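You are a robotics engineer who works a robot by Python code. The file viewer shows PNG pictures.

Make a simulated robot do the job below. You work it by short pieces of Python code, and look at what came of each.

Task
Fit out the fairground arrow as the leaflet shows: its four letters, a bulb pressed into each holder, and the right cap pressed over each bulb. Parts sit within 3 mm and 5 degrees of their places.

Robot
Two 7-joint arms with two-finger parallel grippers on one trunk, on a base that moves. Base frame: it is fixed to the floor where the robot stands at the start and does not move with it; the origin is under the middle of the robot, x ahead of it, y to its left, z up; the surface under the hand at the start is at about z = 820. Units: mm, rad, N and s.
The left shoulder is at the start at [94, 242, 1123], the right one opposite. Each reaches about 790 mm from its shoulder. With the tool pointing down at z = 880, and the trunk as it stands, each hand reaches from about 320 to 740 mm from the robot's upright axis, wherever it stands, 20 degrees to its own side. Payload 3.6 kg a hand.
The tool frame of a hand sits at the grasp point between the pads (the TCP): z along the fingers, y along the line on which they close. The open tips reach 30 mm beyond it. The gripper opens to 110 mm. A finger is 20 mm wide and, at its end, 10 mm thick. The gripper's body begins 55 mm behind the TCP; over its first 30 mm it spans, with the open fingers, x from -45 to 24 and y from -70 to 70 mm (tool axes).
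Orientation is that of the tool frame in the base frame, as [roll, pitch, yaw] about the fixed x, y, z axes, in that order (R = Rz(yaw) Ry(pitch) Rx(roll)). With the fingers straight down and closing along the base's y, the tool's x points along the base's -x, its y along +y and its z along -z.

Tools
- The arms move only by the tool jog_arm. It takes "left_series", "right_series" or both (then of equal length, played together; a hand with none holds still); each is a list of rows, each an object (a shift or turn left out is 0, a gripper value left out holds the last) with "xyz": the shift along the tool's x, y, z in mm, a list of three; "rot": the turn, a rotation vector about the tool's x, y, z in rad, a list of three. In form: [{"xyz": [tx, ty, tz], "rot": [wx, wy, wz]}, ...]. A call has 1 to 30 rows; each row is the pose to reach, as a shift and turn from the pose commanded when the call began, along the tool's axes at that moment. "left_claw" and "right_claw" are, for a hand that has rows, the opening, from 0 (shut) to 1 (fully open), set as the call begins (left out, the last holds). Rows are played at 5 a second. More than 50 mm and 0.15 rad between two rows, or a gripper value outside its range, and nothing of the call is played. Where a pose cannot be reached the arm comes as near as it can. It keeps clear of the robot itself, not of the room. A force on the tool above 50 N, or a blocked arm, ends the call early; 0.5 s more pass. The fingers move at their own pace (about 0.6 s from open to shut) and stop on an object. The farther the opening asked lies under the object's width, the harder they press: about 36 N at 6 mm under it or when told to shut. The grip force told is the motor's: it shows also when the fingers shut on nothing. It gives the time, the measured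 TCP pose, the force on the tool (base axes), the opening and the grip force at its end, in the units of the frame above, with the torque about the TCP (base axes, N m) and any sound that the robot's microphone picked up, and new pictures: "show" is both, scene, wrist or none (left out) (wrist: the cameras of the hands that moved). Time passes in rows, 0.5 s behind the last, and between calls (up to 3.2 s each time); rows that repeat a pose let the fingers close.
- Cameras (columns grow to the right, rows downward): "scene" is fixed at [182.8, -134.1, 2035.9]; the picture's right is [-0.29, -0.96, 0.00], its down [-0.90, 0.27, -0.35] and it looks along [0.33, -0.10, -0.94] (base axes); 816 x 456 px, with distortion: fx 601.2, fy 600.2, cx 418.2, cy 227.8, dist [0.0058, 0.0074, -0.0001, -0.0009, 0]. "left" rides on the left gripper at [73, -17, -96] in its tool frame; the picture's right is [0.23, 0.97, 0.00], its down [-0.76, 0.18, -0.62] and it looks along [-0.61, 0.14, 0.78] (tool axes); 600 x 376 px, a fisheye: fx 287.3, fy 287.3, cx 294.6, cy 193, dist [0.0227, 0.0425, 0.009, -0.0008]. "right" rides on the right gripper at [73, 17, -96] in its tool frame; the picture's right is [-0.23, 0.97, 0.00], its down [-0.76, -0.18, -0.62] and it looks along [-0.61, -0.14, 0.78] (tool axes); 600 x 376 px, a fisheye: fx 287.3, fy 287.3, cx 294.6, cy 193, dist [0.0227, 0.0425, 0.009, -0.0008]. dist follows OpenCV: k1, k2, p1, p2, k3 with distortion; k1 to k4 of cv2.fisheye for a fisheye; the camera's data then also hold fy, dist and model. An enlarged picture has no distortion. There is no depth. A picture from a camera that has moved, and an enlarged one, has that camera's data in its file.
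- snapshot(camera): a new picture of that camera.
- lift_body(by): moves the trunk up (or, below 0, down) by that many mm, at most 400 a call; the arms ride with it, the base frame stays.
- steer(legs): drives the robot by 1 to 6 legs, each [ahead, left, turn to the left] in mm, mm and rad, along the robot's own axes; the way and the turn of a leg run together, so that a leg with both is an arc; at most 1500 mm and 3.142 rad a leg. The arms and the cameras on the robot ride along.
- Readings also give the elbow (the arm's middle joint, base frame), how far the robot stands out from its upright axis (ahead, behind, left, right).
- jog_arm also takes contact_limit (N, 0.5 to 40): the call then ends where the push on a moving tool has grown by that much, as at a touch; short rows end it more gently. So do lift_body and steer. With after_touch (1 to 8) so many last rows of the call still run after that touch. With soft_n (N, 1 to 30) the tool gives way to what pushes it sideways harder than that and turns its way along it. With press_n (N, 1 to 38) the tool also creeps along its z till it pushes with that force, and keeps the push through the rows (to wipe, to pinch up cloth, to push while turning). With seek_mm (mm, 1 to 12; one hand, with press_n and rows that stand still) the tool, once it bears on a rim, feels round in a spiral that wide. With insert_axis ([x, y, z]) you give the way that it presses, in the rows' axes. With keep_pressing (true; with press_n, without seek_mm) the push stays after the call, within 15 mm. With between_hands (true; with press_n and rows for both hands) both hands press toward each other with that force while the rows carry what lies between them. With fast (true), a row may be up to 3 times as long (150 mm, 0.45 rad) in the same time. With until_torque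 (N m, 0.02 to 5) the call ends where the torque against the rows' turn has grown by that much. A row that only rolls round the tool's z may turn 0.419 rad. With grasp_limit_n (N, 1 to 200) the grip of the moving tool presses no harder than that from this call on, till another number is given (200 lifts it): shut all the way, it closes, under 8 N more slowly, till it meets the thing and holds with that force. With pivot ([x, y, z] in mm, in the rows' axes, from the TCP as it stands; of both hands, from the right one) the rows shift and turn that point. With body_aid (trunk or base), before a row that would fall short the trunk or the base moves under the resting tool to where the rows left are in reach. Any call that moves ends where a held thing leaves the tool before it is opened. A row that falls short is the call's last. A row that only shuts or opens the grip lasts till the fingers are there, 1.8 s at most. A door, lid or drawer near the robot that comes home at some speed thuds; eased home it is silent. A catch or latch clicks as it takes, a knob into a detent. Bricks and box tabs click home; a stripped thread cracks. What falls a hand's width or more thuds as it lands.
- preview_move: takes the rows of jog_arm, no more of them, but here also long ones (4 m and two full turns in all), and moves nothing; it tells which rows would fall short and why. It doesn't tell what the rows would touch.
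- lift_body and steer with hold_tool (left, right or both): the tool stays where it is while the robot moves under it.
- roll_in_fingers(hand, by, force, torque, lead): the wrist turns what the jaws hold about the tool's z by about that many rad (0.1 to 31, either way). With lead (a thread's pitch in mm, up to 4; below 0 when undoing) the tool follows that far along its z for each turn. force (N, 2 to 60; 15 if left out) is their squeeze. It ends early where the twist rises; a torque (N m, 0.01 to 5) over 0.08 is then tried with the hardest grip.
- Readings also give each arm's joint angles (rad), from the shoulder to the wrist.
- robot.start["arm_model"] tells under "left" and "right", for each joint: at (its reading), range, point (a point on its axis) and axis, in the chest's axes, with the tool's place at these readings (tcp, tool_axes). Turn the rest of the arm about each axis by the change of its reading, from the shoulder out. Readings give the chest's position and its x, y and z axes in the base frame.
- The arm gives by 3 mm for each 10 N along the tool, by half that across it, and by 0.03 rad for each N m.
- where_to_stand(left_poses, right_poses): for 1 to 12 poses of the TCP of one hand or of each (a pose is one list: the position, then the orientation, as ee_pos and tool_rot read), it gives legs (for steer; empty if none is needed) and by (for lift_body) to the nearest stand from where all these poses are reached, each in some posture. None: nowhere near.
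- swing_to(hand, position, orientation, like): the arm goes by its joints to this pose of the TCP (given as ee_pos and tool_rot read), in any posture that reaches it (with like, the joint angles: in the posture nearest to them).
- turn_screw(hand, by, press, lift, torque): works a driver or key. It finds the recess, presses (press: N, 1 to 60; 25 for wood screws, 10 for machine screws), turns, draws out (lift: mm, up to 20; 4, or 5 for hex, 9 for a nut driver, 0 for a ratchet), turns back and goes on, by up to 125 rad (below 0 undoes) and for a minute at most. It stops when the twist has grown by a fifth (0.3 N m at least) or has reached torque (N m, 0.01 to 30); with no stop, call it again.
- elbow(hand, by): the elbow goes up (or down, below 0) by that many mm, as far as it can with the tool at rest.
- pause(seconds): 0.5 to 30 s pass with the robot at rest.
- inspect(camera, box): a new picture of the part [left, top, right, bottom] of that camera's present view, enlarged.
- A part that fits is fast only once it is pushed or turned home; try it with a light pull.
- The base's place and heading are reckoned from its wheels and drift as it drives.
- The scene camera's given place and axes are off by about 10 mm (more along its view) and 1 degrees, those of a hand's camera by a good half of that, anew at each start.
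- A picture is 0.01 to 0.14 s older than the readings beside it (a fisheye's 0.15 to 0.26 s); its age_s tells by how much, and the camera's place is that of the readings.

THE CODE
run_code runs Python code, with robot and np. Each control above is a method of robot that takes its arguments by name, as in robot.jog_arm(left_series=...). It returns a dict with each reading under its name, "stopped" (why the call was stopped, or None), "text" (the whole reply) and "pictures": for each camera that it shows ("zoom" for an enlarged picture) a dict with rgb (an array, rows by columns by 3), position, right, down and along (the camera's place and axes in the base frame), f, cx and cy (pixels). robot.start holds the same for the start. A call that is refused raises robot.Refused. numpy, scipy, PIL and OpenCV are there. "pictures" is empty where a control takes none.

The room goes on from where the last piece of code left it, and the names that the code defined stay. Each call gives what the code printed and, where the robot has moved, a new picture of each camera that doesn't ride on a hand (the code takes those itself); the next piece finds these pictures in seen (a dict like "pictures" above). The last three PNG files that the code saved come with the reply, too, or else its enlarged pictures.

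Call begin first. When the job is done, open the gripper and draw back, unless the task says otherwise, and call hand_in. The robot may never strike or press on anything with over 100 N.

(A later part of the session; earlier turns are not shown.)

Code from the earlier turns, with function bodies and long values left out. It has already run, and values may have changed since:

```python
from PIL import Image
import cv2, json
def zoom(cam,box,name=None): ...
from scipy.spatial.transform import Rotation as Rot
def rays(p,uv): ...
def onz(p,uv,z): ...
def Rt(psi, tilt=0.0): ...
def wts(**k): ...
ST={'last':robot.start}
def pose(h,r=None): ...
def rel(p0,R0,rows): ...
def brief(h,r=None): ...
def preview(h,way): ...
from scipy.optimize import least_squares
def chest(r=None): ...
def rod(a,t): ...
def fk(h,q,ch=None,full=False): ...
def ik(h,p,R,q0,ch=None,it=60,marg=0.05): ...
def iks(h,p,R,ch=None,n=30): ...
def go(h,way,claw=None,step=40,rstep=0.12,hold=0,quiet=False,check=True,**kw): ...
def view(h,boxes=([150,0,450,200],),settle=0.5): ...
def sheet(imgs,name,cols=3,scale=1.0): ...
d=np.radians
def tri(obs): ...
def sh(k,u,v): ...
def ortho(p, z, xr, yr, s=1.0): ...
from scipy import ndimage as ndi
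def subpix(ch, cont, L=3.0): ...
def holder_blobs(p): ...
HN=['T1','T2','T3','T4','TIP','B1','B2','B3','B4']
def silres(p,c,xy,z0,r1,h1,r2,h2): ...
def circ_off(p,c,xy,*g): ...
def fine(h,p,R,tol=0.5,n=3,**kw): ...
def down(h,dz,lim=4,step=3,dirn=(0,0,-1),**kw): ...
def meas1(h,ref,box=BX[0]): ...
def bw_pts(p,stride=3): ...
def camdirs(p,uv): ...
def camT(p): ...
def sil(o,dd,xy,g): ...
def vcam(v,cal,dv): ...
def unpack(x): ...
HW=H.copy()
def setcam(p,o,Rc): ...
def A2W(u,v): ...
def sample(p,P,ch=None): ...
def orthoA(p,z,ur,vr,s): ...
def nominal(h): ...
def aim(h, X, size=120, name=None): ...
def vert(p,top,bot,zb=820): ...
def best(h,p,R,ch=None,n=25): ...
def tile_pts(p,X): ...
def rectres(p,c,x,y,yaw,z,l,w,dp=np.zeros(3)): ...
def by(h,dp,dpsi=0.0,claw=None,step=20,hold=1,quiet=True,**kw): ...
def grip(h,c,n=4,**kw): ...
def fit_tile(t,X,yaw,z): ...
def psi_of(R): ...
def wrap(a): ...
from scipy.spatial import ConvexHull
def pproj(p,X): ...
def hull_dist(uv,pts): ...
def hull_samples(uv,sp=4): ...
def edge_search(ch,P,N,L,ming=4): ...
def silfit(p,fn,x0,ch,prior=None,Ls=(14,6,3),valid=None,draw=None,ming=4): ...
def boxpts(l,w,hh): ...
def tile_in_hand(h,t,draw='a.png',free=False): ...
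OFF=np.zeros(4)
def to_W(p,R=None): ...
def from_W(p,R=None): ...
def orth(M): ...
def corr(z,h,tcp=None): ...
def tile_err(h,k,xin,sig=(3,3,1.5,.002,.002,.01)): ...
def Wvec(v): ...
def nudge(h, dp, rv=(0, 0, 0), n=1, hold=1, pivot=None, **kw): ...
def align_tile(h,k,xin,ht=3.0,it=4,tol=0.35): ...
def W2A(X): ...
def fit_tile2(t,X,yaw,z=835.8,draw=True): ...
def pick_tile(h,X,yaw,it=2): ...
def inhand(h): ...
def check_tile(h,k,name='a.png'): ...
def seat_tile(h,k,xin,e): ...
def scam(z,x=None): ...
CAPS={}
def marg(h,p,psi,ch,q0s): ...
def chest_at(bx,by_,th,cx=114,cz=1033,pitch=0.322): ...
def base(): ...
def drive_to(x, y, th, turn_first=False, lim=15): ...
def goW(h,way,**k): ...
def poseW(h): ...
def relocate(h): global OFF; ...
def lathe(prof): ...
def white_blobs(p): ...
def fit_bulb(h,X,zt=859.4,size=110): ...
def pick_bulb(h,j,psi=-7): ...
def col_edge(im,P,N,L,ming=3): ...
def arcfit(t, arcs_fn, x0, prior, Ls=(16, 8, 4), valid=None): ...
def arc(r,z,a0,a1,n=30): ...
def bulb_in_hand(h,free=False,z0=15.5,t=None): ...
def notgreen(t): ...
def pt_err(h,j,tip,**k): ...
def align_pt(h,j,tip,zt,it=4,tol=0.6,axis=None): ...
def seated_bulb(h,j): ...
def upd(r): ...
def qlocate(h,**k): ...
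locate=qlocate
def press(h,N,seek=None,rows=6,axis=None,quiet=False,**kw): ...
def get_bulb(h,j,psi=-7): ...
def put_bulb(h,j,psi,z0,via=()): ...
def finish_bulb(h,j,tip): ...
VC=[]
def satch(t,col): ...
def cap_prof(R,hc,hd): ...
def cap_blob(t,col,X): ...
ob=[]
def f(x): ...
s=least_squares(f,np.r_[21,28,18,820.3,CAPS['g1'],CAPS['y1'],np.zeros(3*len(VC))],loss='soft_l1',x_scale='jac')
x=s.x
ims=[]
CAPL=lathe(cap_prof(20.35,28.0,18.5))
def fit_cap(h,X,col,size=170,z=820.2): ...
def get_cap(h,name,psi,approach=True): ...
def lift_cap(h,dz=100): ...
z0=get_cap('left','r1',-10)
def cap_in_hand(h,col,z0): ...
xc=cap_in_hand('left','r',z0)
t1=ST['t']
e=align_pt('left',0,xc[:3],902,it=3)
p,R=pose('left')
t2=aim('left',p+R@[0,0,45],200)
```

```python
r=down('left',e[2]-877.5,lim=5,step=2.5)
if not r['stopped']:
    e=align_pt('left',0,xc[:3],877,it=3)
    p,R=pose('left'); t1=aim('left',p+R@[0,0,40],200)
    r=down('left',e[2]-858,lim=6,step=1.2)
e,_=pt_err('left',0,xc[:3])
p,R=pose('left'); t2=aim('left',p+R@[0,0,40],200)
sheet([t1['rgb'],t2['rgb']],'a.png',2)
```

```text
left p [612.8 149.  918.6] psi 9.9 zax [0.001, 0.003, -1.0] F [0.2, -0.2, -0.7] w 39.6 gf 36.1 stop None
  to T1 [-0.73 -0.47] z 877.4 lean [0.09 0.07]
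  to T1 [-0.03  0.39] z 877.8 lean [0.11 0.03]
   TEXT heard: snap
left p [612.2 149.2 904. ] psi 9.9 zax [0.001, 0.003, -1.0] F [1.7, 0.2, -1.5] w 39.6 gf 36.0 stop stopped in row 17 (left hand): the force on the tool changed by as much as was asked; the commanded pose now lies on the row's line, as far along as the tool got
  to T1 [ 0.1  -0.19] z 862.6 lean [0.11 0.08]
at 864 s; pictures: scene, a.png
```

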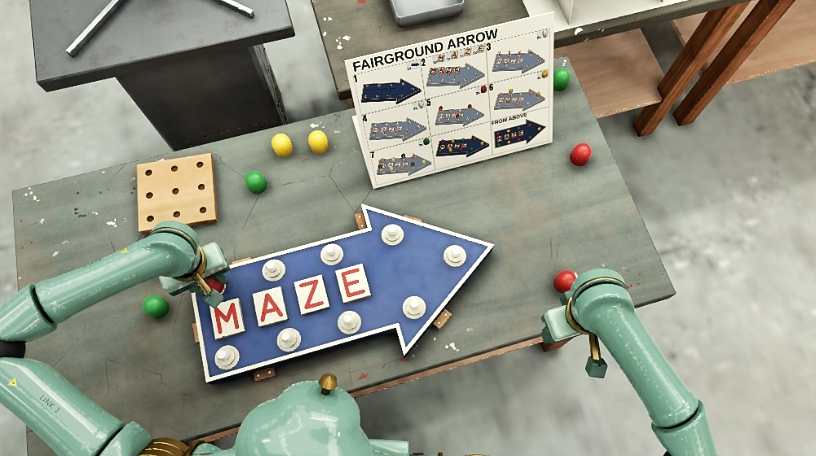

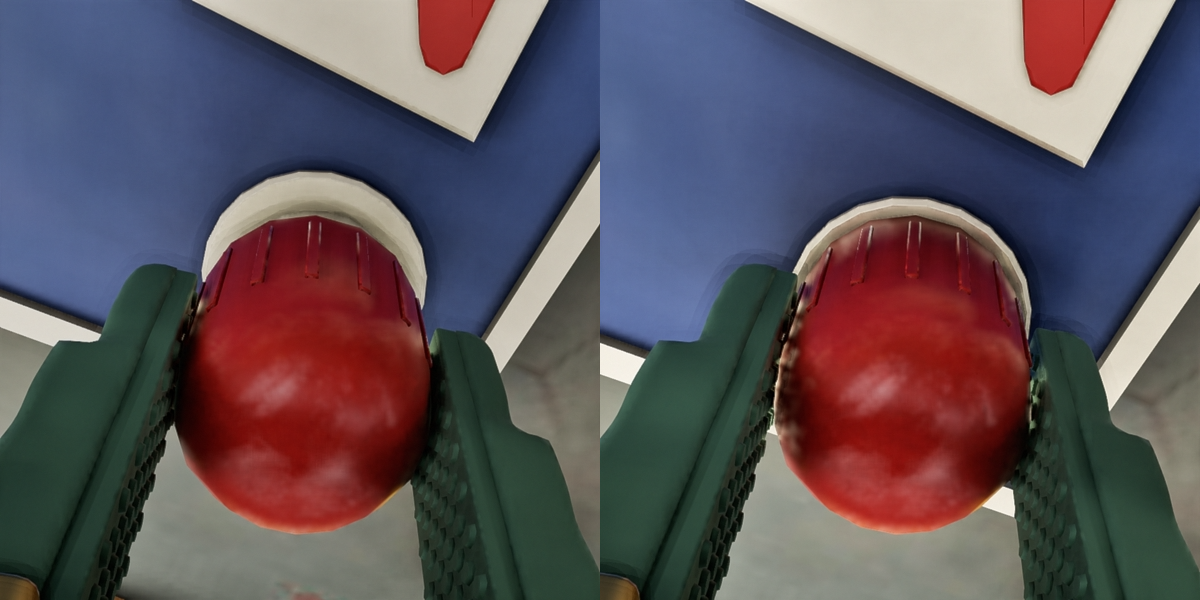

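```python
def seated_cap(h,j,col):
    pw,Rw=locate(h); t=corr(aim(h,from_W(np.r_[HW[j],885]),150),h,(pw,Rw))
    x,e,n=silfit(t,lambda x:CAPL+x,np.r_[HW[j],862.6],satch(t,col),prior=np.array([.2,.2,3]),Ls=(14,8,5),draw=True,ming=2); ST['t']=t
    print('seated cap',HN[j],x[:2]-HW[j],'base z %.2f'%x[2],'med %.2f'%e,n); return x
def finish_cap(h,j,tip,col):
    press(h,25,rows=16); e0,_=pt_err(h,j,tip,settle=0)
    press(h,2,rows=10,quiet=True)
    r=down(h,4,lim=4,step=0.4,dirn=(0,0,1)); e1,_=pt_err(h,j,tip); held=bool(r['stopped']) and e1[2]-e0[2]<0.7
    print('HELD' if held else 'NOT HELD')
    press(h,15,rows=10,quiet=True); press(h,2,rows=8,quiet=True)
    grip(h,0.52); nudge(h,[0,0,42],n=4)
    x=seated_cap(h,j,col); ST['dbg'].append(ST['t']['dbg'])
    nudge(h,[0,0,28],n=2)
    return held and abs(x[2]-862.8)<1.5
def put_cap(h,j,psi,col,z0,via=()):
    goW(h,list(via)+[(np.r_[HW[j],975],Rt(d(psi)))],step=30,quiet=True)
    xc=cap_in_hand(h,col,z0); ST['dbg'].append(ST['t']['dbg']); ST['xc']=xc
    assert np.abs(xc[3:5]).max()<d(3) and np.abs(xc[:2]).max()<4
    tip=xc[:3]
    e=align_pt(h,j,tip,903,it=3,tol=1.5); assert np.linalg.norm(e[:2])<3
    r=down(h,e[2]-877.5,lim=5,step=2.5); assert not r['stopped']
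    e=align_pt(h,j,tip,877,it=4); assert np.linalg.norm(e[:2])<1.6
    r=down(h,e[2]-858,lim=6,step=1.2)
    e,_=pt_err(h,j,tip)
    if e[2]>866:
        r=press(h,10,seek=2); e,_=pt_err(h,j,tip)
        assert e[2]<866,'not over the collar'
    return finish_cap(h,j,tip,col)
ST['dbg']=[]
print(finish_cap('left',0,xc[:3],'r')); sheet(ST['dbg'],'a.png')
```

```text
press 25 F [2.7, 4.2, 24.1] z 903.9  
  to T1 [-0.   -0.18] z 862.6 lean [0.41 0.11]
left p [612.1 149.2 904. ] psi 9.9 zax [0.006, 0.003, -1.0] F [1.1, -1.4, -1.8] w 39.6 gf 35.5 stop stopped in row 4 (left hand): the force on the tool changed by as much as was asked; the commanded pose now lies on the row's line, as far along as the tool got
  to T1 [-0.01 -0.19] z 862.6 lean [0.37 0.09]
HELD
left p [610.2 149.5 902.6] psi 10.4 zax [0.004, 0.002, -1.0] F [-0.3, -0.2, -0.4] w 57.4 gf 0.1 stop None
seated cap T1 [0.07 0.2 ] base z 861.62 med 0.96 242
True
at 880 s; pictures: scene, a.png
```

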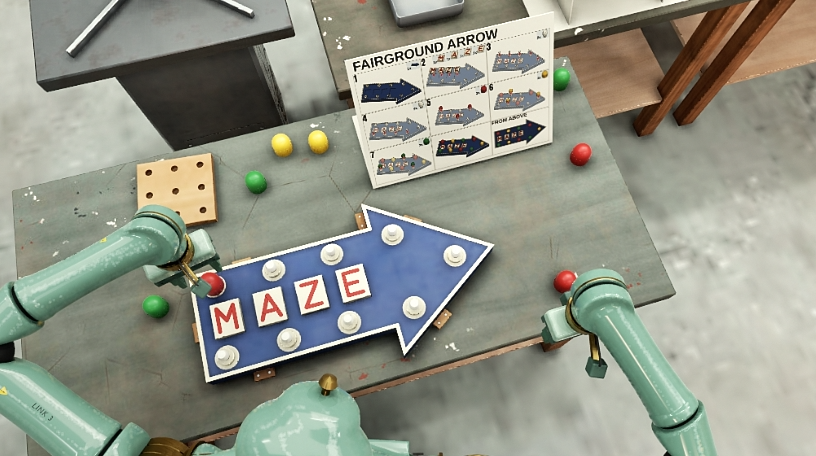

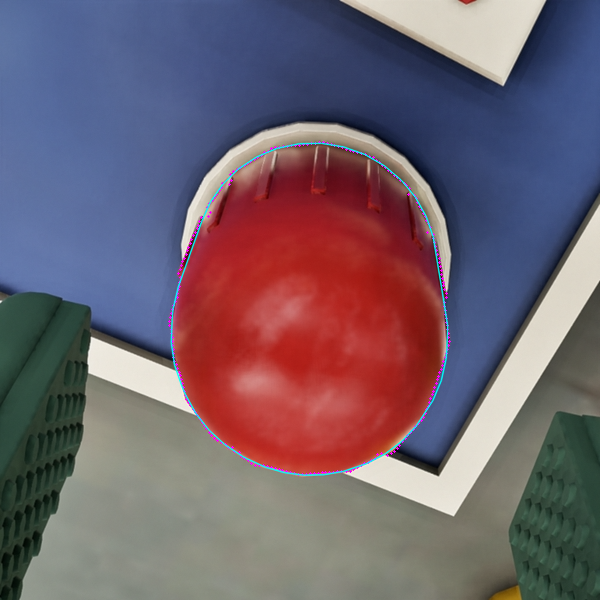

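```python
def finish_cap(h,j,tip,col):
    press(h,25,rows=16); e0,_=pt_err(h,j,tip,settle=0)
    press(h,2,rows=10,quiet=True)
    r=down(h,4,lim=4,step=0.4,dirn=(0,0,1)); e1,_=pt_err(h,j,tip); held=bool(r['stopped']) and e1[2]-e0[2]<0.7
    print('HELD' if held else 'NOT HELD')
    press(h,15,rows=10,quiet=True); press(h,2,rows=8,quiet=True)
    grip(h,0.52); nudge(h,[0,0,42],n=4)
    x=seated_cap(h,j,col); ST['dbg'].append(ST['t']['dbg'])
    nudge(h,[0,0,30],n=2)
    return held and abs(x[2]-862.0)<1.6
goW('left',[([620,290,990],Rt(d(-20)))],quiet=True)
CAPS['r3']=CAPS['r3']+[2,0]
goW('right',[([420,-480,975],Rt(d(0)))],claw=0.6)
z0=get_cap('right','r3',0); lift_cap('right')
ok=put_cap('right',7,20,'r',z0,via=[([440,-400,975],Rt(d(10)))]); print('B3',ok)
sheet(ST['dbg'],'a.png',3,0.7)
```

```text
right p [ 423.  -477.7  974.1] psi 0.1 zax [-0.002, -0.004, -1.0] F [0.3, -0.8, -0.3] w 65.5 gf 0.2 stop None
cap r3 [ 419.12 -532.82  819.9 ] med 1.06 n 185 dp [-3.88 -3.72]
right p [ 420.8 -533.6  863.3] psi 0.2 zax [0.002, 0.004, -1.0] F [0.0, 0.6, 0.4] w 65.5 gf 0.0 stop None
base in tool [ 0.91  0.77 42.99] 1.21
right p [ 421.  -533.4  862.9] psi 0.2 zax [0.002, 0.006, -1.0] F [-0.2, -0.6, -0.1] w 38.2 gf 36.1 stop None
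right p [ 422.3 -533.5  876.9] psi 0.2 zax [0.002, 0.004, -1.0] F [-0.3, 0.6, -0.9] w 38.2 gf 36.2 stop None
cap base in hand [ 0.1   0.08 43.35] tilt [-0.47  1.67] med 1.50 n 235
  to B3 [1.82 1.13] z 932.6 lean [0.01 0.01]
  to B3 [-1.96 -1.13] z 902.3 lean [-0.  0.]
  to B3 [-0.42 -0.53] z 901.9 lean [-0.01  0.01]
right p [462.2 -87.1 920.6] psi 20.3 zax [-0.002, -0.0, -1.0] F [0.0, 0.4, -0.7] w 37.6 gf 35.7 stop None
  to B3 [ 0.8 -0.7] z 877.9 lean [-0.02 -0.01]
  to B3 [ 0.8 -0.7] z 878.0 lean [-0.02 -0.01]
  to B3 [-0.77 -0.38] z 877.4 lean [-0.08 -0.03]
  to B3 [-0.36 -0.66] z 877.8 lean [-0.01 -0.02]
   TEXT heard: snap
right p [463.2 -89.5 904.6] psi 20.3 zax [-0.002, -0.001, -1.0] F [-0.2, 3.0, 1.8] w 37.6 gf 35.6 stop stopped in row 17 (right hand): the force on the tool changed by as much as was asked; the commanded pose now lies on the row's line, as far along as the tool got
  to B3 [-0.09 -0.13] z 861.4 lean [ 0.03 -0.16]
  press 25 F [-1.7, -0.6, 24.7] z 904.4  
  to B3 [-0.33 -0.25] z 861.1 lean [0.38 0.01]
right p [463.3 -89.5 904.4] psi 20.4 zax [0.001, 0.006, -1.0] F [-0.8, 3.7, -1.5] w 38.1 gf 35.0 stop stopped in row 4 (right hand): the force on the tool changed by as much as was asked; the commanded pose now lies on the row's line, as far along as the tool got
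  to B3 [-0.23 -0.36] z 861.3 lean [0.05 0.18]
HELD
right p [465.  -89.4 905.7] psi 20.5 zax [-0.002, 0.007, -1.0] F [0.7, 0.1, -0.7] w 56.9 gf 0.0 stop None
seated cap B3 [0.29 0.21] base z 861.09 med 1.15 236
B3 True
at 927 s; pictures: scene, a.png
```

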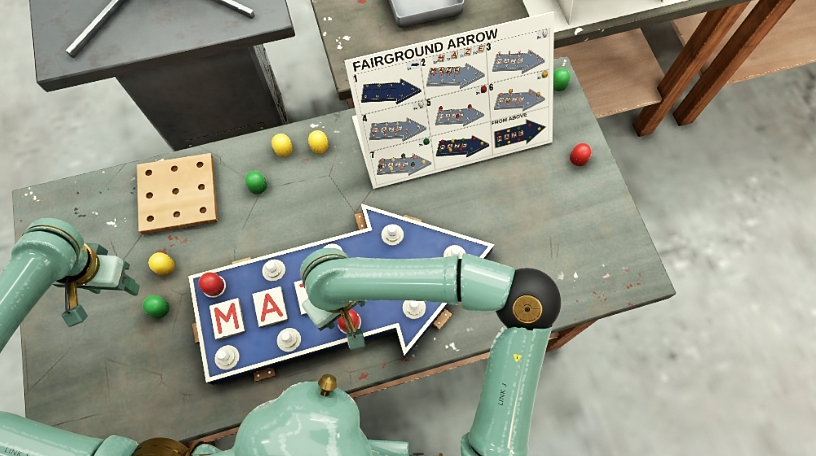

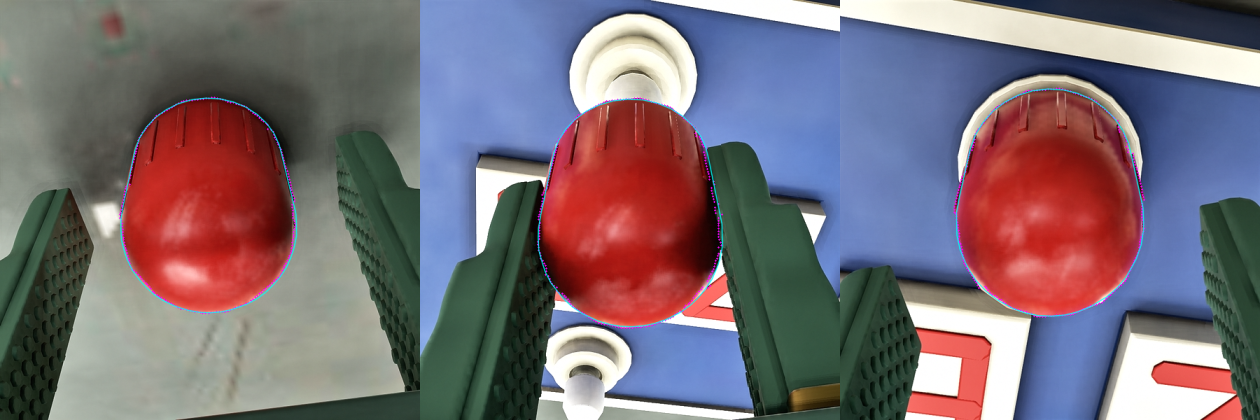

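```python
zl=scam(zoom('scene',[500,0,620,170],'b.png'))
S1=scam(robot.snapshot(camera='scene')['pictures']['scene'])
for uv,yy in [((553,13),-639),((346,60),-222)]:
    dd=rays(S1,uv)[0]; o=S1['position']; print(o+dd*(yy-o[1])/dd[1])
goW('right',[([470,-120,990],Rt(d(0)))],quiet=True)
drive_to(70,-200,0,turn_first=True)
goW('right',[([520,-260,980],Rt(d(10)))],quiet=True); relocate('right')
goW('right',[([560,-560,985],Rt(d(0))),([640,-700,985],Rt(d(0),d(12)))],claw=1); upd(robot.pause(seconds=.5))
VG=[corr(zoom('right',[120,30,480,250]),'right',poseW('right'))]
Image.fromarray(VG[0]['rgb']).save('a.png')
```

```text
[ 887.24 -639.   1073.94]
[ 888.85 -222.   1086.62]
base [  75.6 -195.1] 0.5729577951308232 stop None chest [180.6, -197.7, 1053.3]
  OFF [-0.62 -3.02] -0.4787757532059036
right p [ 646.2 -693.3  986.2] psi 0.9 zax [0.201, 0.005, -0.98] F [-0.3, 0.0, -0.2] w 110.1 gf 0.1 stop None
at 942 s; pictures: scene, b.png, a.png
```

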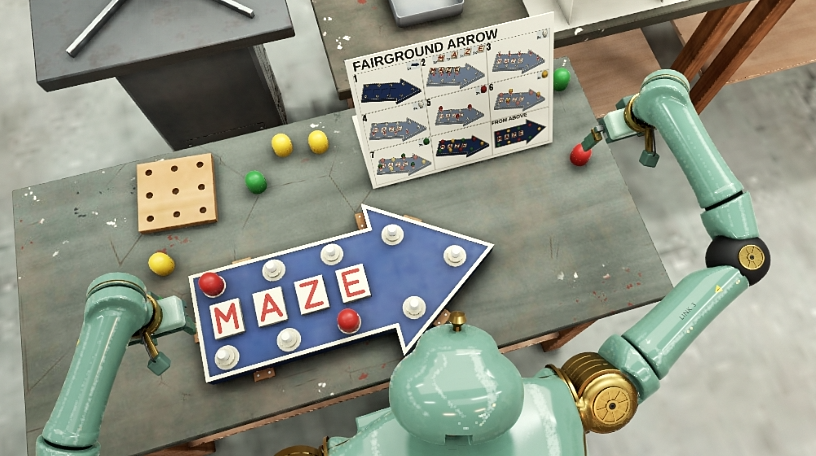

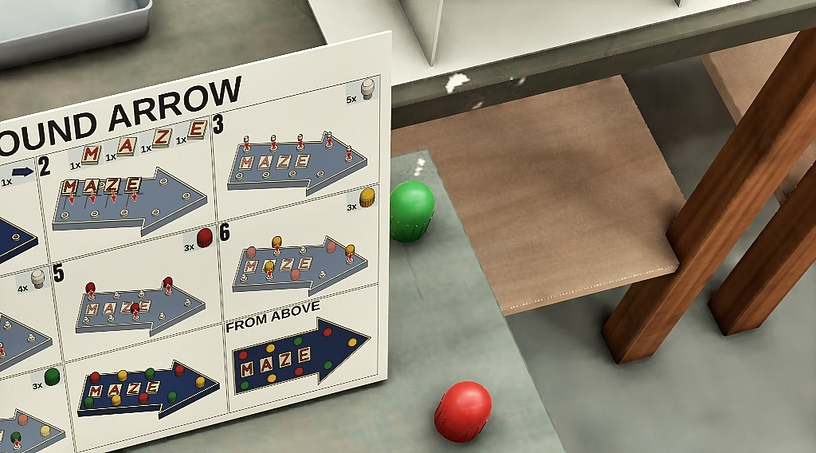

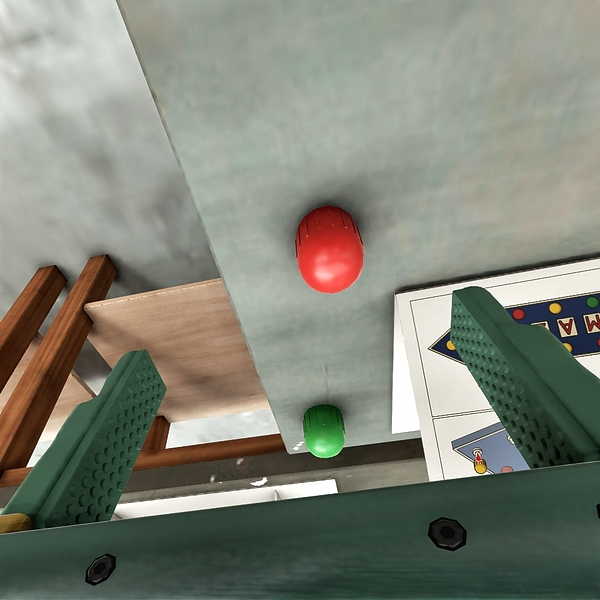

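```python
g=VG[0]; print(onz(g,[(394,293),(392,432)],821), onz(g,(324,431),844), onz(g,(330,250),844), onz(g,[(288,453),(120,10)],820))
CAPS['r2']=onz(g,(330,250),844)[:2]; CAPS['g3']=(CAPS['g3']+onz(g,(324,431),844)[:2])/2
goW('right',[([650,-685,975],Rt(0))],quiet=True,claw=0.6)
z0=get_cap('right','r2',0); lift_cap('right')
ok=put_cap('right',3,20,'r',z0,via=[([630,-560,975],Rt(d(5)))]); print('T4',ok)
sheet(ST['dbg'],'a.png',3,0.7)
```

```text
[[ 735.53 -638.37  821.  ]
 [ 924.94 -640.51  821.  ]] [ 870.21 -712.06  844.  ] [ 676.93 -681.49  844.  ] [[ 941.41 -763.64  820.  ]
 [ 556.37 -757.51  820.  ]]
cap r2 [ 688.85 -673.72  819.92] med 1.19 n 183 dp [ 3.05 -0.12]
right p [ 687.7 -672.3  860.8] psi 0.8 zax [0.002, 0.002, -1.0] F [0.1, 0.1, 0.6] w 65.6 gf 0.0 stop None
base in tool [-0.49 -0.27 41.2 ] 1.22
right p [ 687.6 -670.8  862.9] psi 0.8 zax [0.002, -0.001, -1.0] F [-0.1, -1.0, 1.9] w 39.0 gf 35.5 stop None
right p [ 686.7 -672.5  878.4] psi 0.8 zax [0.002, -0.001, -1.0] F [0.2, -0.1, 0.7] w 39.0 gf 35.8 stop None
cap base in hand [-1.68  0.03 42.68] tilt [-0.23  0.37] med 1.14 n 232
  to T4 [-3.34 -0.81] z 928.5 lean [-0.3   0.08]
  to T4 [-0.41  0.54] z 903.2 lean [-0.26  0.03]
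right p [ 616.3 -215.7  920. ] psi 20.2 zax [-0.004, -0.002, -1.0] F [0.1, -0.2, 0.0] w 39.0 gf 35.6 stop None
  to T4 [-0.56 -1.84] z 877.0 lean [-0.4   0.02]
  to T4 [-0.67  0.04] z 877.3 lean [ 0.05 -0.12]
  to T4 [-0.04  0.5 ] z 876.7 lean [ 0.06 -0.11]
   TEXT heard: snap
right p [ 615.6 -216.8  904.7] psi 20.1 zax [0.003, -0.0, -1.0] F [-0.8, 2.0, 0.9] w 39.0 gf 36.0 stop stopped in row 16 (right hand): the force on the tool changed by as much as was asked; the commanded pose now lies on the row's line, as far along as the tool got
  to T4 [ 0.2  -0.06] z 862.6 lean [ 0.3  -0.07]
  press 25 F [0.8, 0.4, 24.8] z 904.7  
  to T4 [ 0.05 -0.1 ] z 862.4 lean [0.59 0.02]
right p [ 615.6 -216.7  904.6] psi 20.4 zax [0.006, -0.006, -1.0] F [0.3, 3.9, -0.9] w 39.0 gf 36.1 stop stopped in row 8 (right hand): the force on the tool changed by as much as was asked; the commanded pose now lies on the row's line, as far along as the tool got
  to T4 [0.12 0.  ] z 862.4 lean [ 0.48 -0.19]
HELD
right p [ 615.7 -217.2  904.4] psi 20.3 zax [0.004, -0.002, -1.0] F [-0.1, -0.4, -0.1] w 56.7 gf 0.0 stop None
seated cap T4 [0.09 0.17] base z 861.67 med 0.83 232
T4 True
at 987 s; pictures: scene, a.png
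```

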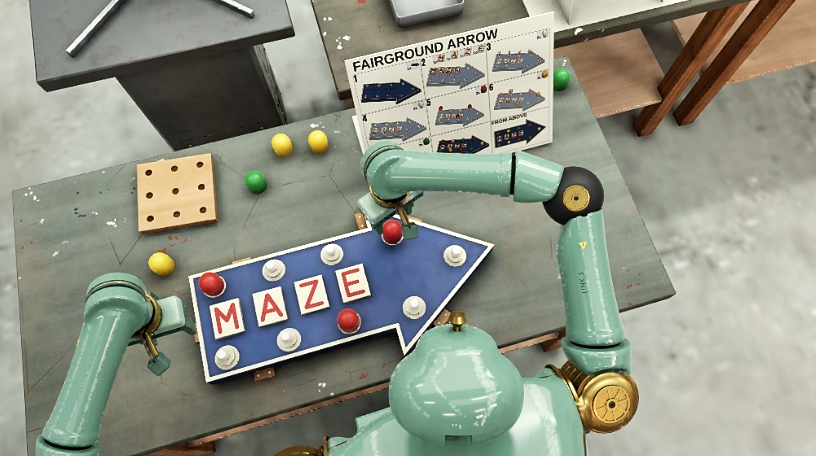

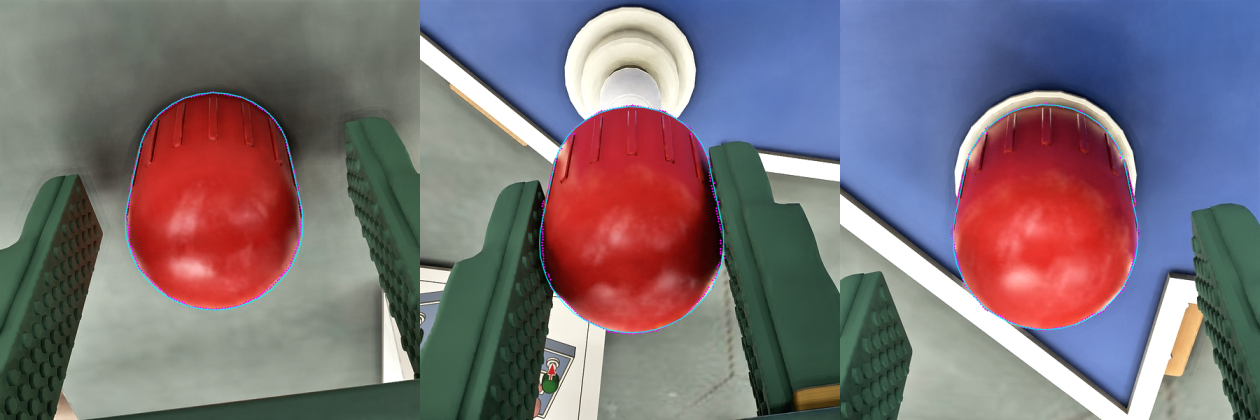

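```python
CAPS['g1']=np.array([614.5,271.3]); CAPS['y1']=np.array([699.7,247.3])
goW('right',[([600,-300,985],Rt(d(20))),([500,-590,990],Rt(d(20)))],quiet=True)
drive_to(40,20,d(-10))
print(poseW('left')[0],poseW('right')[0])
goW('left',[([590,90,980],Rt(d(-30)))],quiet=True); relocate('left')
z0=get_cap('left','y1',-20); lift_cap('left')
ok=put_cap('left',6,-20,'y',z0); print('B2',ok)
sheet(ST['dbg'],'a.png',3,0.7)
```

```text
base [35.5 21.7] -10.026761414789405 stop None chest [143.5, 3.3, 1051.9]
[544.07 340.34 989.3 ] [ 385.74 -440.26  990.1 ]
  OFF [-1.28 -3.29] -0.269803259476596
cap y1 [698.01 252.36 820.24] med 0.57 n 192 dp [-1.69 -1.14]
left p [696.6 253.3 861.8] psi -19.9 zax [-0.001, 0.004, -1.0] F [0.3, -0.6, -0.8] w 66.5 gf 0.1 stop None
base in tool [-1.05 -0.35 41.7 ] 1.06
left p [696.9 253.4 862.2] psi -19.9 zax [-0.002, 0.007, -1.0] F [-0.1, 0.2, 2.4] w 38.7 gf 35.8 stop None
left p [698.7 253.2 877.6] psi -19.9 zax [-0.002, 0.007, -1.0] F [0.3, -0.7, 1.0] w 38.7 gf 35.4 stop None
cap base in hand [-1.2  -0.17 42.8 ] tilt [0.39 0.28] med 1.41 n 246
  to B2 [-5.22  1.03] z 929.0 lean [-0.06 -0.05]
  to B2 [ 1.59 -0.12] z 904.1 lean [ 0.01 -0.04]
  to B2 [0.65 0.2 ] z 903.4 lean [ 0.02 -0.03]
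left p [462.1  34.1 920.2] psi -19.9 zax [-0.001, -0.0, -1.0] F [-0.9, -0.1, 0.4] w 38.7 gf 35.6 stop None
  to B2 [ 1.09 -0.44] z 877.8 lean [ 0.09 -0.03]
  to B2 [ 0.13 -0.13] z 878.5 lean [ 0.04 -0.05]
   TEXT heard: snap
left p [463.7  33.1 904.2] psi -19.9 zax [0.0, 0.001, -1.0] F [2.2, -2.2, 1.9] w 38.7 gf 36.0 stop stopped in row 18 (left hand): the force on the tool changed by as much as was asked; the commanded pose now lies on the row's line, as far along as the tool got
  to B2 [-0.08 -0.18] z 862.2 lean [-0.01  0.11]
  press 25 F [2.2, -0.5, 26.4] z 904.0  
  to B2 [-0.16 -0.05] z 862.1 lean [ 0.3 -0.1]
left p [463.7  33.1 904. ] psi -19.9 zax [0.003, 0.002, -1.0] F [-1.0, -0.1, -1.7] w 38.6 gf 35.6 stop stopped in row 6 (left hand): the force on the tool changed by as much as was asked; the commanded pose now lies on the row's line, as far along as the tool got
  to B2 [-0.13 -0.08] z 862.0 lean [0.07 0.07]
HELD
left p [463.1  34.  904.2] psi -20.0 zax [-0.0, -0.006, -1.0] F [0.5, 0.6, 0.3] w 56.9 gf 0.1 stop None
seated cap B2 [-0.03  0.1 ] base z 862.35 med 1.01 244
B2 True
at 1041 s; pictures: scene, a.png
```

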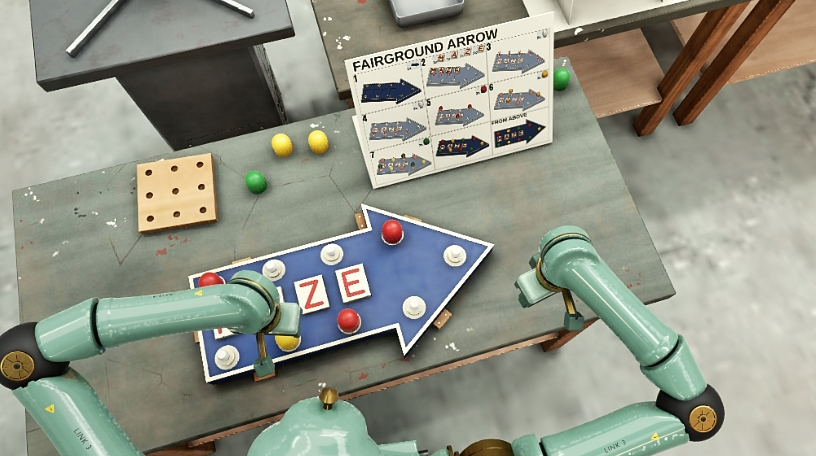

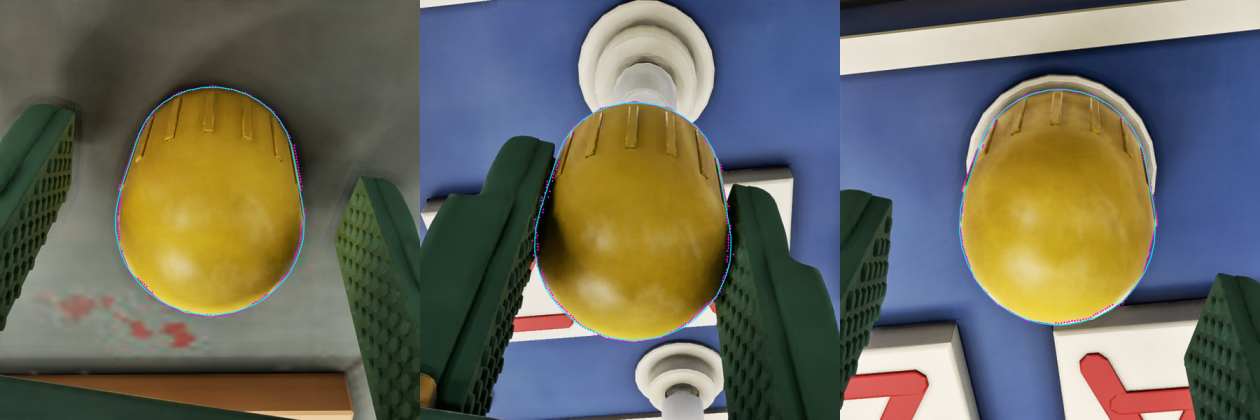

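```python
goW('left',[([530,310,985],Rt(d(0)))],quiet=True)
drive_to(75,-15,d(-47))
print(poseW('left')[0],poseW('right')[0])
goW('left',[([620,-70,980],Rt(d(-60)))],quiet=True); relocate('left')
for k in ('y2','y3','g2'): CAPS[k]=CAPS[k]+[2.5,3.5]
z0=get_cap('left','y2',-60); lift_cap('left')
print(preview('left',[from_W(np.r_[HW[1],975],Rt(d(-20))),from_W(np.r_[HW[1],900],Rt(d(-20)))]))
sheet(ST['dbg'],'a.png',3,0.7)
```

```text
base [ 74.9 -10.4] -45.95121516949202 stop None chest [151.8, -87.7, 1052.4]
[645.31 -68.64 983.6 ] [  88.56 -589.72  990.7 ]
  OFF [ 0.05 -2.66] -0.006958166461146644
cap y2 [897.34 -48.85 820.27] med 0.90 n 189 dp [ 6.14 -1.25]
left p [898.1 -48.3 861.7] psi -60.1 zax [-0.001, -0.002, -1.0] F [-1.1, 0.5, -0.3] w 65.6 gf 0.0 stop None
base in tool [ 0.74  0.41 41.48] 0.98
left p [898.3 -48.2 861.4] psi -60.1 zax [-0.001, -0.001, -1.0] F [0.0, -0.6, 1.7] w 37.8 gf 36.1 stop None
left p [897.1 -48.3 875.2] psi -60.1 zax [-0.001, -0.001, -1.0] F [-0.5, -0.7, 0.0] w 37.8 gf 36.5 stop None
every row is in reach
at 1065 s; pictures: scene, a.png
```

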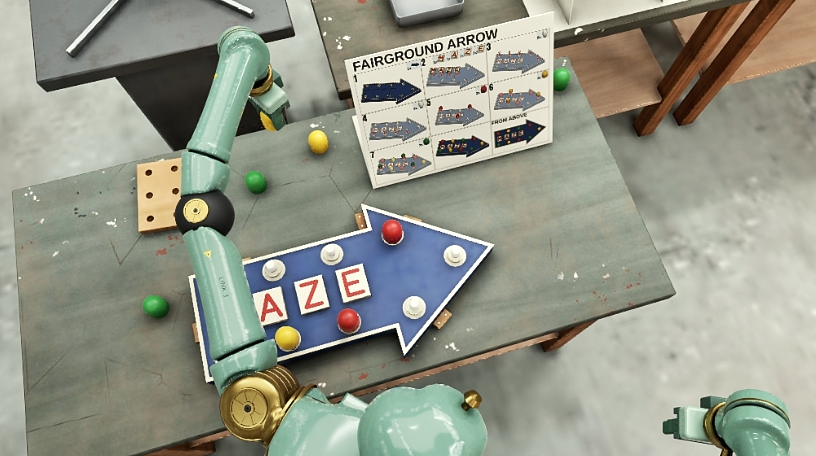

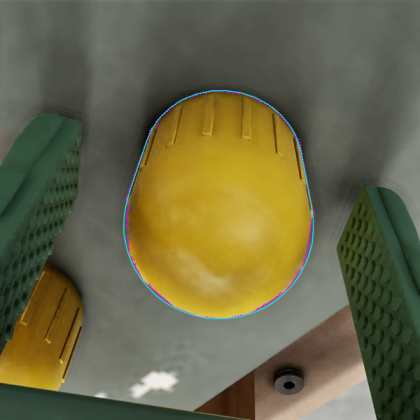

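```python
ok=put_cap('left',1,-20,'y',z0); print('T2',ok); assert ok
goW('left',[([800,-70,975],Rt(d(-70))),([880,-100,965],Rt(d(-90)))],claw=0.6,step=25)
upd(robot.pause(seconds=.5))
g=corr(zoom('left',[120,30,480,250]),'left',poseW('left'))
zs_=scam(zoom('scene',[220,0,420,160]))
sheet([ST['dbg'][-1],g['rgb']],'a.png',2,0.8); Image.fromarray(zs_['rgb']).save('b.png'); print(ST['last']['left_elbow'],ST['last']['left_joint angles'])
```

```text
cap base in hand [-0.91 -0.1  42.4 ] tilt [-0.05 -0.24] med 1.36 n 245
  to T2 [-0.54  1.07] z 932.8 lean [0.1  0.01]
  to T2 [ 0.27 -1.95] z 903.6 lean [0.15 0.03]
  to T2 [-0.26 -0.2 ] z 903.6 lean [0.12 0.02]
left p [609.5  28.2 919.7] psi -20.1 zax [0.002, 0.002, -1.0] F [0.2, 0.1, 0.6] w 37.8 gf 36.6 stop None
  to T2 [0.15 0.11] z 877.9 lean [0.17 0.06]
   TEXT heard: snap
left p [609.3  29.7 905.5] psi -20.1 zax [0.001, 0.0, -1.0] F [-0.3, 2.0, 1.1] w 37.8 gf 35.9 stop stopped in row 16 (left hand): the force on the tool changed by as much as was asked; the commanded pose now lies on the row's line, as far along as the tool got
  to T2 [ 0.19 -0.3 ] z 863.2 lean [0.11 0.01]
  press 25 F [-2.4, 4.1, 26.9] z 905.3  
  to T2 [ 0.05 -0.26] z 863.0 lean [ 0.44 -0.1 ]
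left p [609.3  29.7 905.3] psi -20.3 zax [0.0, -0.005, -1.0] F [-0.7, 2.0, -2.1] w 37.2 gf 35.7 stop stopped in row 7 (left hand): the force on the tool changed by as much as was asked; the commanded pose now lies on the row's line, as far along as the tool got
  to T2 [ 0.12 -0.24] z 863.0 lean [ 0.08 -0.27]
HELD
left p [611.4  29.9 904.7] psi -20.2 zax [-0.002, -0.004, -1.0] F [0.9, -0.1, 0.4] w 57.1 gf 0.0 stop None
seated cap T2 [0.22 0.13] base z 861.57 med 1.00 241
T2 True
left p [881.5 -98.7 964.2] psi -90.0 zax [-0.002, -0.0, -1.0] F [0.0, -0.5, -0.1] w 66.3 gf 0.1 stop None
[649.5, 54.4, 1061.1] [1.854, 0.841, -1.033, 0.789, 2.164, -2.508, 0.103]
at 1099 s; pictures: scene, a.png, b.png
```

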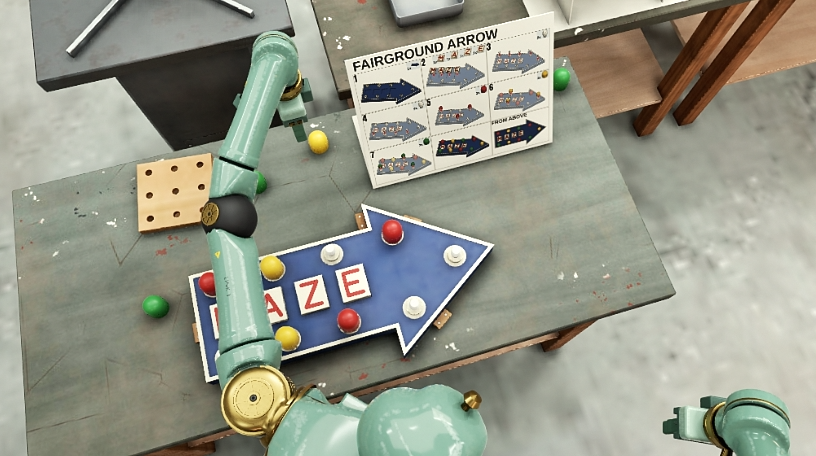

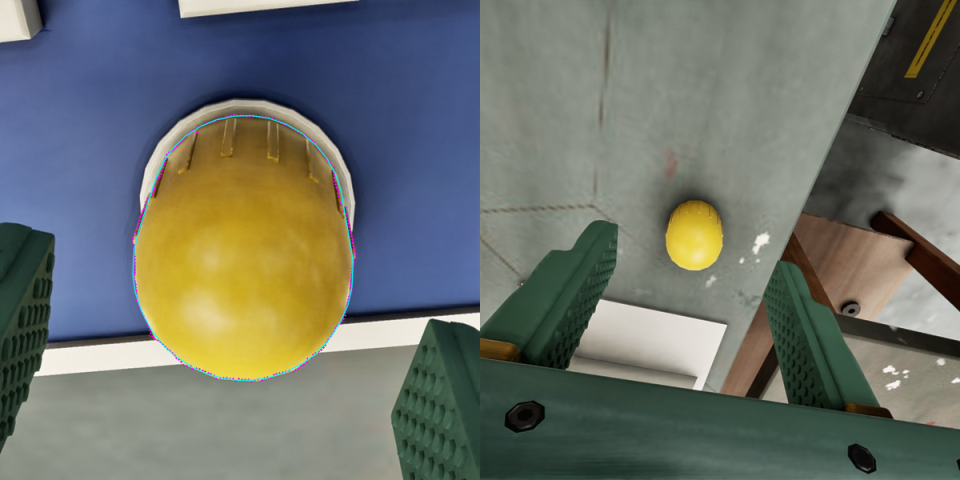

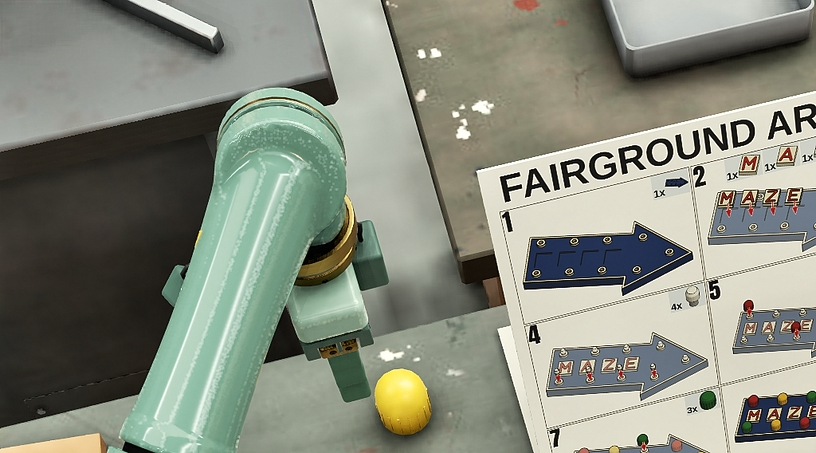

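```python
CAPS['y3']=onz(g,((694-480)/.8,235/.8),844)[:2]; print(CAPS['y3'])
z0=get_cap('left','y3',-90); lift_cap('left')
ok=put_cap('left',4,-80,'y',z0,via=[([760,-110,975],Rt(d(-90))),([640,-200,975],Rt(d(-85)))]); print('TIP',ok)
sheet(ST['dbg'],'a.png',3,0.7)
```

```text
[ 882.75 -127.98]
cap y3 [ 883.26 -127.33  820.16] med 0.72 n 190 dp [ 1.16 -4.33]
left p [ 881.6 -127.3  861.7] psi -89.9 zax [0.001, -0.001, -1.0] F [0.1, -0.1, -0.3] w 66.3 gf 0.0 stop None
base in tool [ 0.45  0.19 41.39] 1.23
left p [ 883.  -129.2  860.7] psi -90.0 zax [-0.001, 0.006, -1.0] F [-0.9, -0.5, -0.7] w 37.1 gf 35.9 stop None
left p [ 882.3 -128.4  876.2] psi -90.0 zax [-0.001, 0.006, -1.0] F [0.8, -0.8, -1.0] w 37.1 gf 35.3 stop None
cap base in hand [ 0.02 -0.12 41.29] tilt [ 0.2  -0.13] med 1.21 n 250
  to TIP [-1.99  1.23] z 938.1 lean [-0.02 -0.2 ]
  to TIP [-0.79 -2.18] z 900.3 lean [-0.01 -0.17]
  to TIP [ 0.53 -0.39] z 902.4 lean [ 0.04 -0.16]
left p [ 531.  -329.2  918.1] psi -80.1 zax [0.0, -0.004, -1.0] F [0.7, -0.3, -1.5] w 37.1 gf 36.0 stop None
  to TIP [ 1.2 -0.4] z 877.3 lean [ 0.01 -0.18]
  to TIP [-0.12  0.48] z 877.6 lean [-0.01 -0.18]
   TEXT heard: snap
left p [ 531.8 -330.2  903.3] psi -80.0 zax [-0.003, 0.003, -1.0] F [-1.8, 1.5, -0.6] w 37.1 gf 35.9 stop stopped in row 17 (left hand): the force on the tool changed by as much as was asked; the commanded pose now lies on the row's line, as far along as the tool got
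  to TIP [-0.04  0.1 ] z 862.2 lean [-0.13  0.18]
  press 25 F [0.6, -0.1, 23.1] z 903.3  
  to TIP [-0.05  0.22] z 862.0 lean [-0.04 -0.03]
left p [ 531.8 -330.1  903.3] psi -80.1 zax [0.0, 0.002, -1.0] F [-2.4, -2.4, -0.9] w 37.1 gf 35.8 stop stopped in row 7 (left hand): the force on the tool changed by as much as was asked; the commanded pose now lies on the row's line, as far along as the tool got
  to TIP [-0.02  0.2 ] z 862.0 lean [-0.06  0.07]
HELD
left p [ 532.2 -330.1  901.6] psi -80.1 zax [0.0, 0.002, -1.0] F [0.0, 0.1, 1.0] w 57.2 gf 0.1 stop None
seated cap TIP [0.09 0.02] base z 862.53 med 0.85 244
TIP True
at 1141 s; pictures: scene, a.png
```

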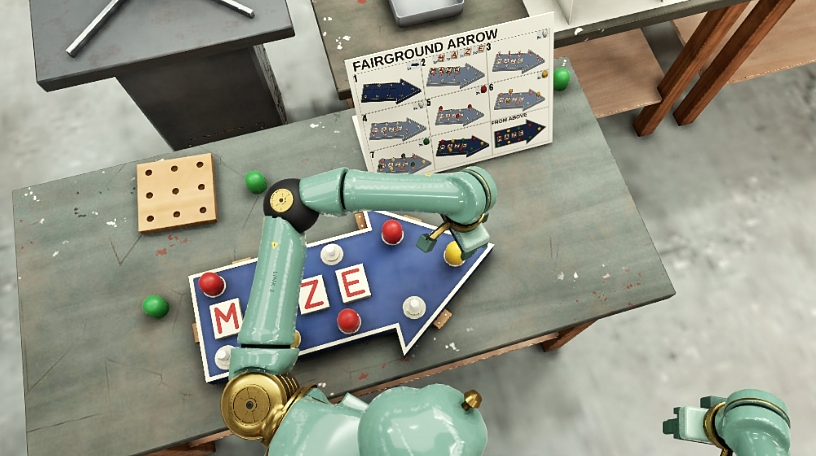

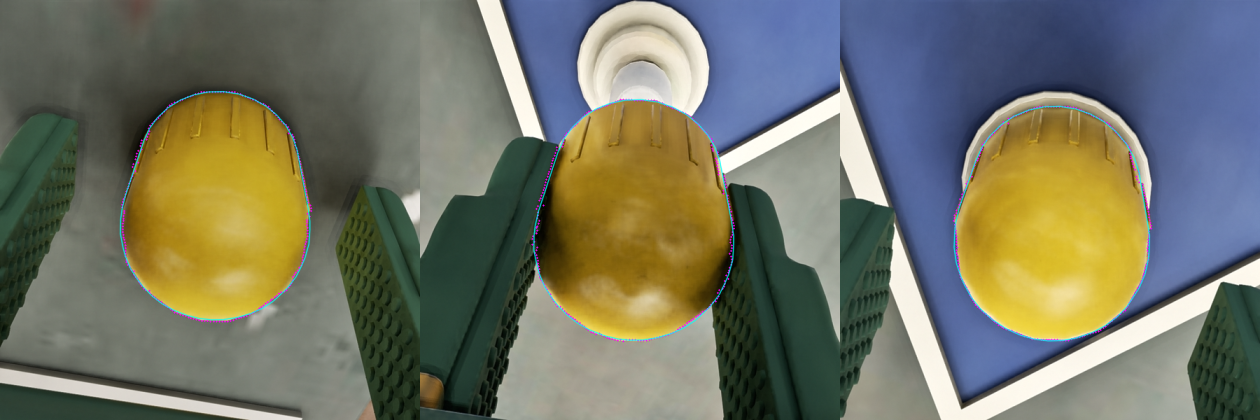

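```python
goW('left',[([620,-200,980],Rt(d(-60))),([740,-20,975],Rt(d(-30)))],quiet=True,claw=0.6)
z0=get_cap('left','g2',-20); lift_cap('left')
ok=put_cap('left',2,-20,'g',z0); print('T3',ok)
sheet(ST['dbg'],'a.png',3,0.7)
```

```text
cap g2 [825.31  26.3  819.82] med 1.40 n 194 dp [ 1.91 -0.4 ]
left p [825.   24.7 860.3] psi -20.0 zax [-0.002, -0.001, -1.0] F [-0.9, 0.6, -0.5] w 66.1 gf 0.0 stop None
base in tool [ 0.47  1.23 41.28] 1.53
left p [825.1  24.8 860.7] psi -20.0 zax [-0.003, -0.003, -1.0] F [0.9, -0.3, 2.5] w 37.8 gf 36.1 stop None
left p [824.4  25.8 876.6] psi -20.0 zax [-0.004, -0.0, -1.0] F [1.5, 0.1, -0.8] w 37.4 gf 36.0 stop None
cap base in hand [-0.9   0.18 42.44] tilt [-0.37 -1.02] med 1.40 n 244
  to T3 [-1.29  1.35] z 933.3 lean [-0.14  0.28]
  to T3 [-1.25 -0.  ] z 901.8 lean [-0.13  0.26]
left p [610.  -91.7 921.8] psi -20.0 zax [-0.003, 0.005, -1.0] F [0.0, -0.2, -0.7] w 37.4 gf 36.0 stop None
  to T3 [-1.63  0.06] z 878.5 lean [-0.17  0.33]
  to T3 [1.2  0.68] z 876.0 lean [0.18 0.22]
  to T3 [0.06 0.21] z 876.9 lean [0.23 0.21]
   TEXT heard: snap
left p [607.7 -90.9 903.4] psi -19.8 zax [-0.002, -0.006, -1.0] F [-1.8, -3.0, -1.1] w 37.4 gf 35.5 stop stopped in row 16 (left hand): the force on the tool changed by as much as was asked; the commanded pose now lies on the row's line, as far along as the tool got
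  to T3 [-0.27 -0.24] z 862.5 lean [-0.1 -0.3]
  press 25 F [2.3, 0.6, 23.9] z 903.2  
  to T3 [-0.46 -0.12] z 862.4 lean [ 0.36 -0.48]
left p [607.6 -91.  903.2] psi -19.8 zax [0.004, -0.003, -1.0] F [-1.5, 0.8, -2.1] w 37.3 gf 35.1 stop stopped in row 7 (left hand): the force on the tool changed by as much as was asked; the commanded pose now lies on the row's line, as far along as the tool got
  to T3 [-0.38 -0.2 ] z 862.4 lean [ 0.26 -0.12]
HELD
left p [608.4 -91.3 904. ] psi -19.6 zax [0.004, -0.003, -1.0] F [0.1, -0.4, 0.0] w 57.4 gf 0.1 stop None
seated cap T3 [0.26 0.01] base z 861.52 med 0.93 241
T3 True
at 1185 s; pictures: scene, a.png
```

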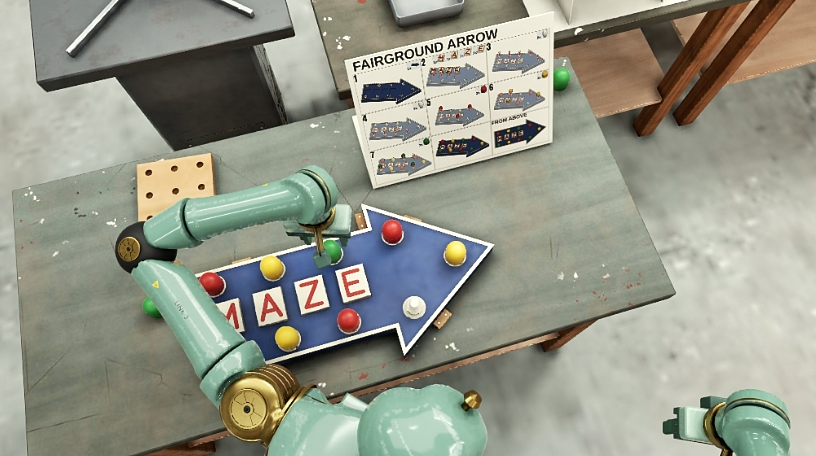

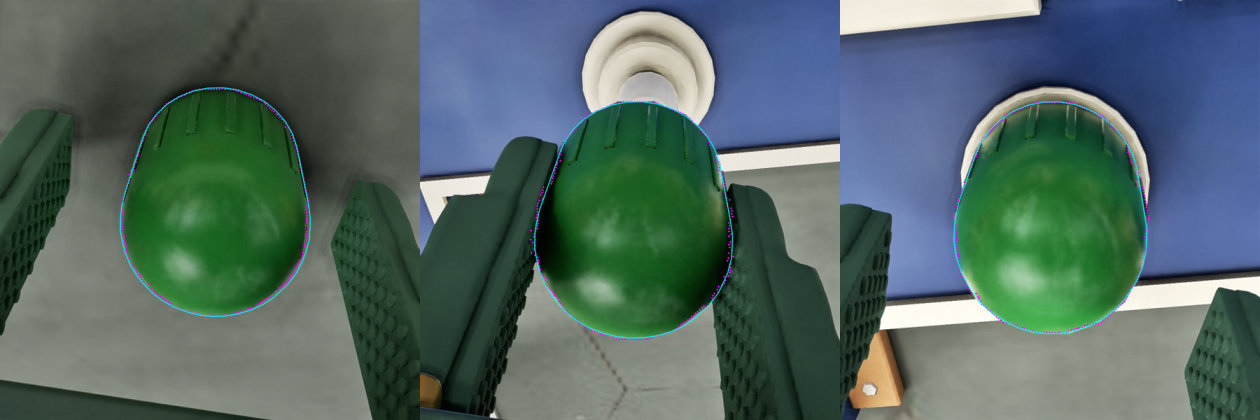

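```python
nudge('left',[0,0,12])
drive_to(10,30,0,turn_first=False)
print(poseW('left')[0],poseW('right')[0])
goW('left',[([560,110,985],Rt(d(-10)))],quiet=True); relocate('left')
z0=get_cap('left','g1',-10); lift_cap('left')
ok=put_cap('left',5,-20,'g',z0); print('B1',ok)
sheet(ST['dbg'],'a.png',3,0.7)
```

```text
base [14.3 29.7] 0.8021409131831525 stop None chest [119.3, 34.1, 1055.3]
[436.   359.79 987.2 ] [ 443.11 -353.81  990.8 ]
  OFF [ 0.55 -3.7 ] -0.28137889273552463
cap g1 [613.46 275.6  819.83] med 1.51 n 193 dp [-1.54 -4.7 ]
left p [612.  276.5 863.5] psi -9.5 zax [0.002, 0.003, -1.0] F [0.6, 1.4, 0.2] w 66.7 gf 0.1 stop None
base in tool [-0.72  0.69 43.38] 1.33
left p [612.5 276.7 863.5] psi -9.5 zax [-0.0, 0.004, -1.0] F [0.0, -0.9, -0.4] w 40.0 gf 35.9 stop None
left p [611.8 275.2 879.6] psi -9.5 zax [0.002, 0.003, -1.0] F [0.3, 0.1, -1.5] w 40.0 gf 35.8 stop None
cap base in hand [-1.08  0.02 43.75] tilt [-0.16  0.9 ] med 1.01 n 238
  to B1 [-2.67 -0.88] z 931.5 lean [ 0.24 -0.  ]
  to B1 [ 0.08 -0.08] z 902.2 lean [ 0.16 -0.01]
left p [463.7 154.7 921.7] psi -19.6 zax [0.001, 0.001, -1.0] F [-0.2, -0.5, 0.0] w 40.0 gf 35.8 stop None
  to B1 [ 1.62 -0.55] z 877.6 lean [0.18 0.  ]
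  to B1 [-0.    0.81] z 876.7 lean [ 0.18 -0.03]
  to B1 [ 0.13 -0.34] z 876.1 lean [ 0.16 -0.01]
   TEXT heard: snap
left p [465.5 152.6 905.4] psi -19.6 zax [0.002, 0.002, -1.0] F [-1.2, 0.3, -1.2] w 40.0 gf 35.8 stop stopped in row 16 (left hand): the force on the tool changed by as much as was asked; the commanded pose now lies on the row's line, as far along as the tool got
  LOC WEAK rms 0.14 n 135 [0.13 0.07 0.2 ]
  to B1 [-0.26 -0.31] z 861.9 lean [0.19 0.06]
  press 25 F [1.4, 6.1, 24.9] z 905.3  
  to B1 [-0.5 -0.2] z 861.8 lean [ 0.63 -0.04]
left p [465.4 152.5 905.4] psi -19.7 zax [0.01, 0.002, -1.0] F [2.6, 3.5, -2.2] w 40.0 gf 36.1 stop stopped in row 8 (left hand): the force on the tool changed by as much as was asked; the commanded pose now lies on the row's line, as far along as the tool got
  LOC WEAK rms 0.14 n 134 [0.14 0.07 0.2 ]
  to B1 [-0.47 -0.27] z 861.7 lean [0.23 0.05]
HELD
left p [465.9 152.4 905.5] psi -19.6 zax [0.002, 0.005, -1.0] F [0.5, 0.6, -0.4] w 57.2 gf 0.1 stop None
seated cap B1 [0.4  0.02] base z 860.93 med 1.11 239
B1 True
at 1239 s; pictures: scene, a.png
```

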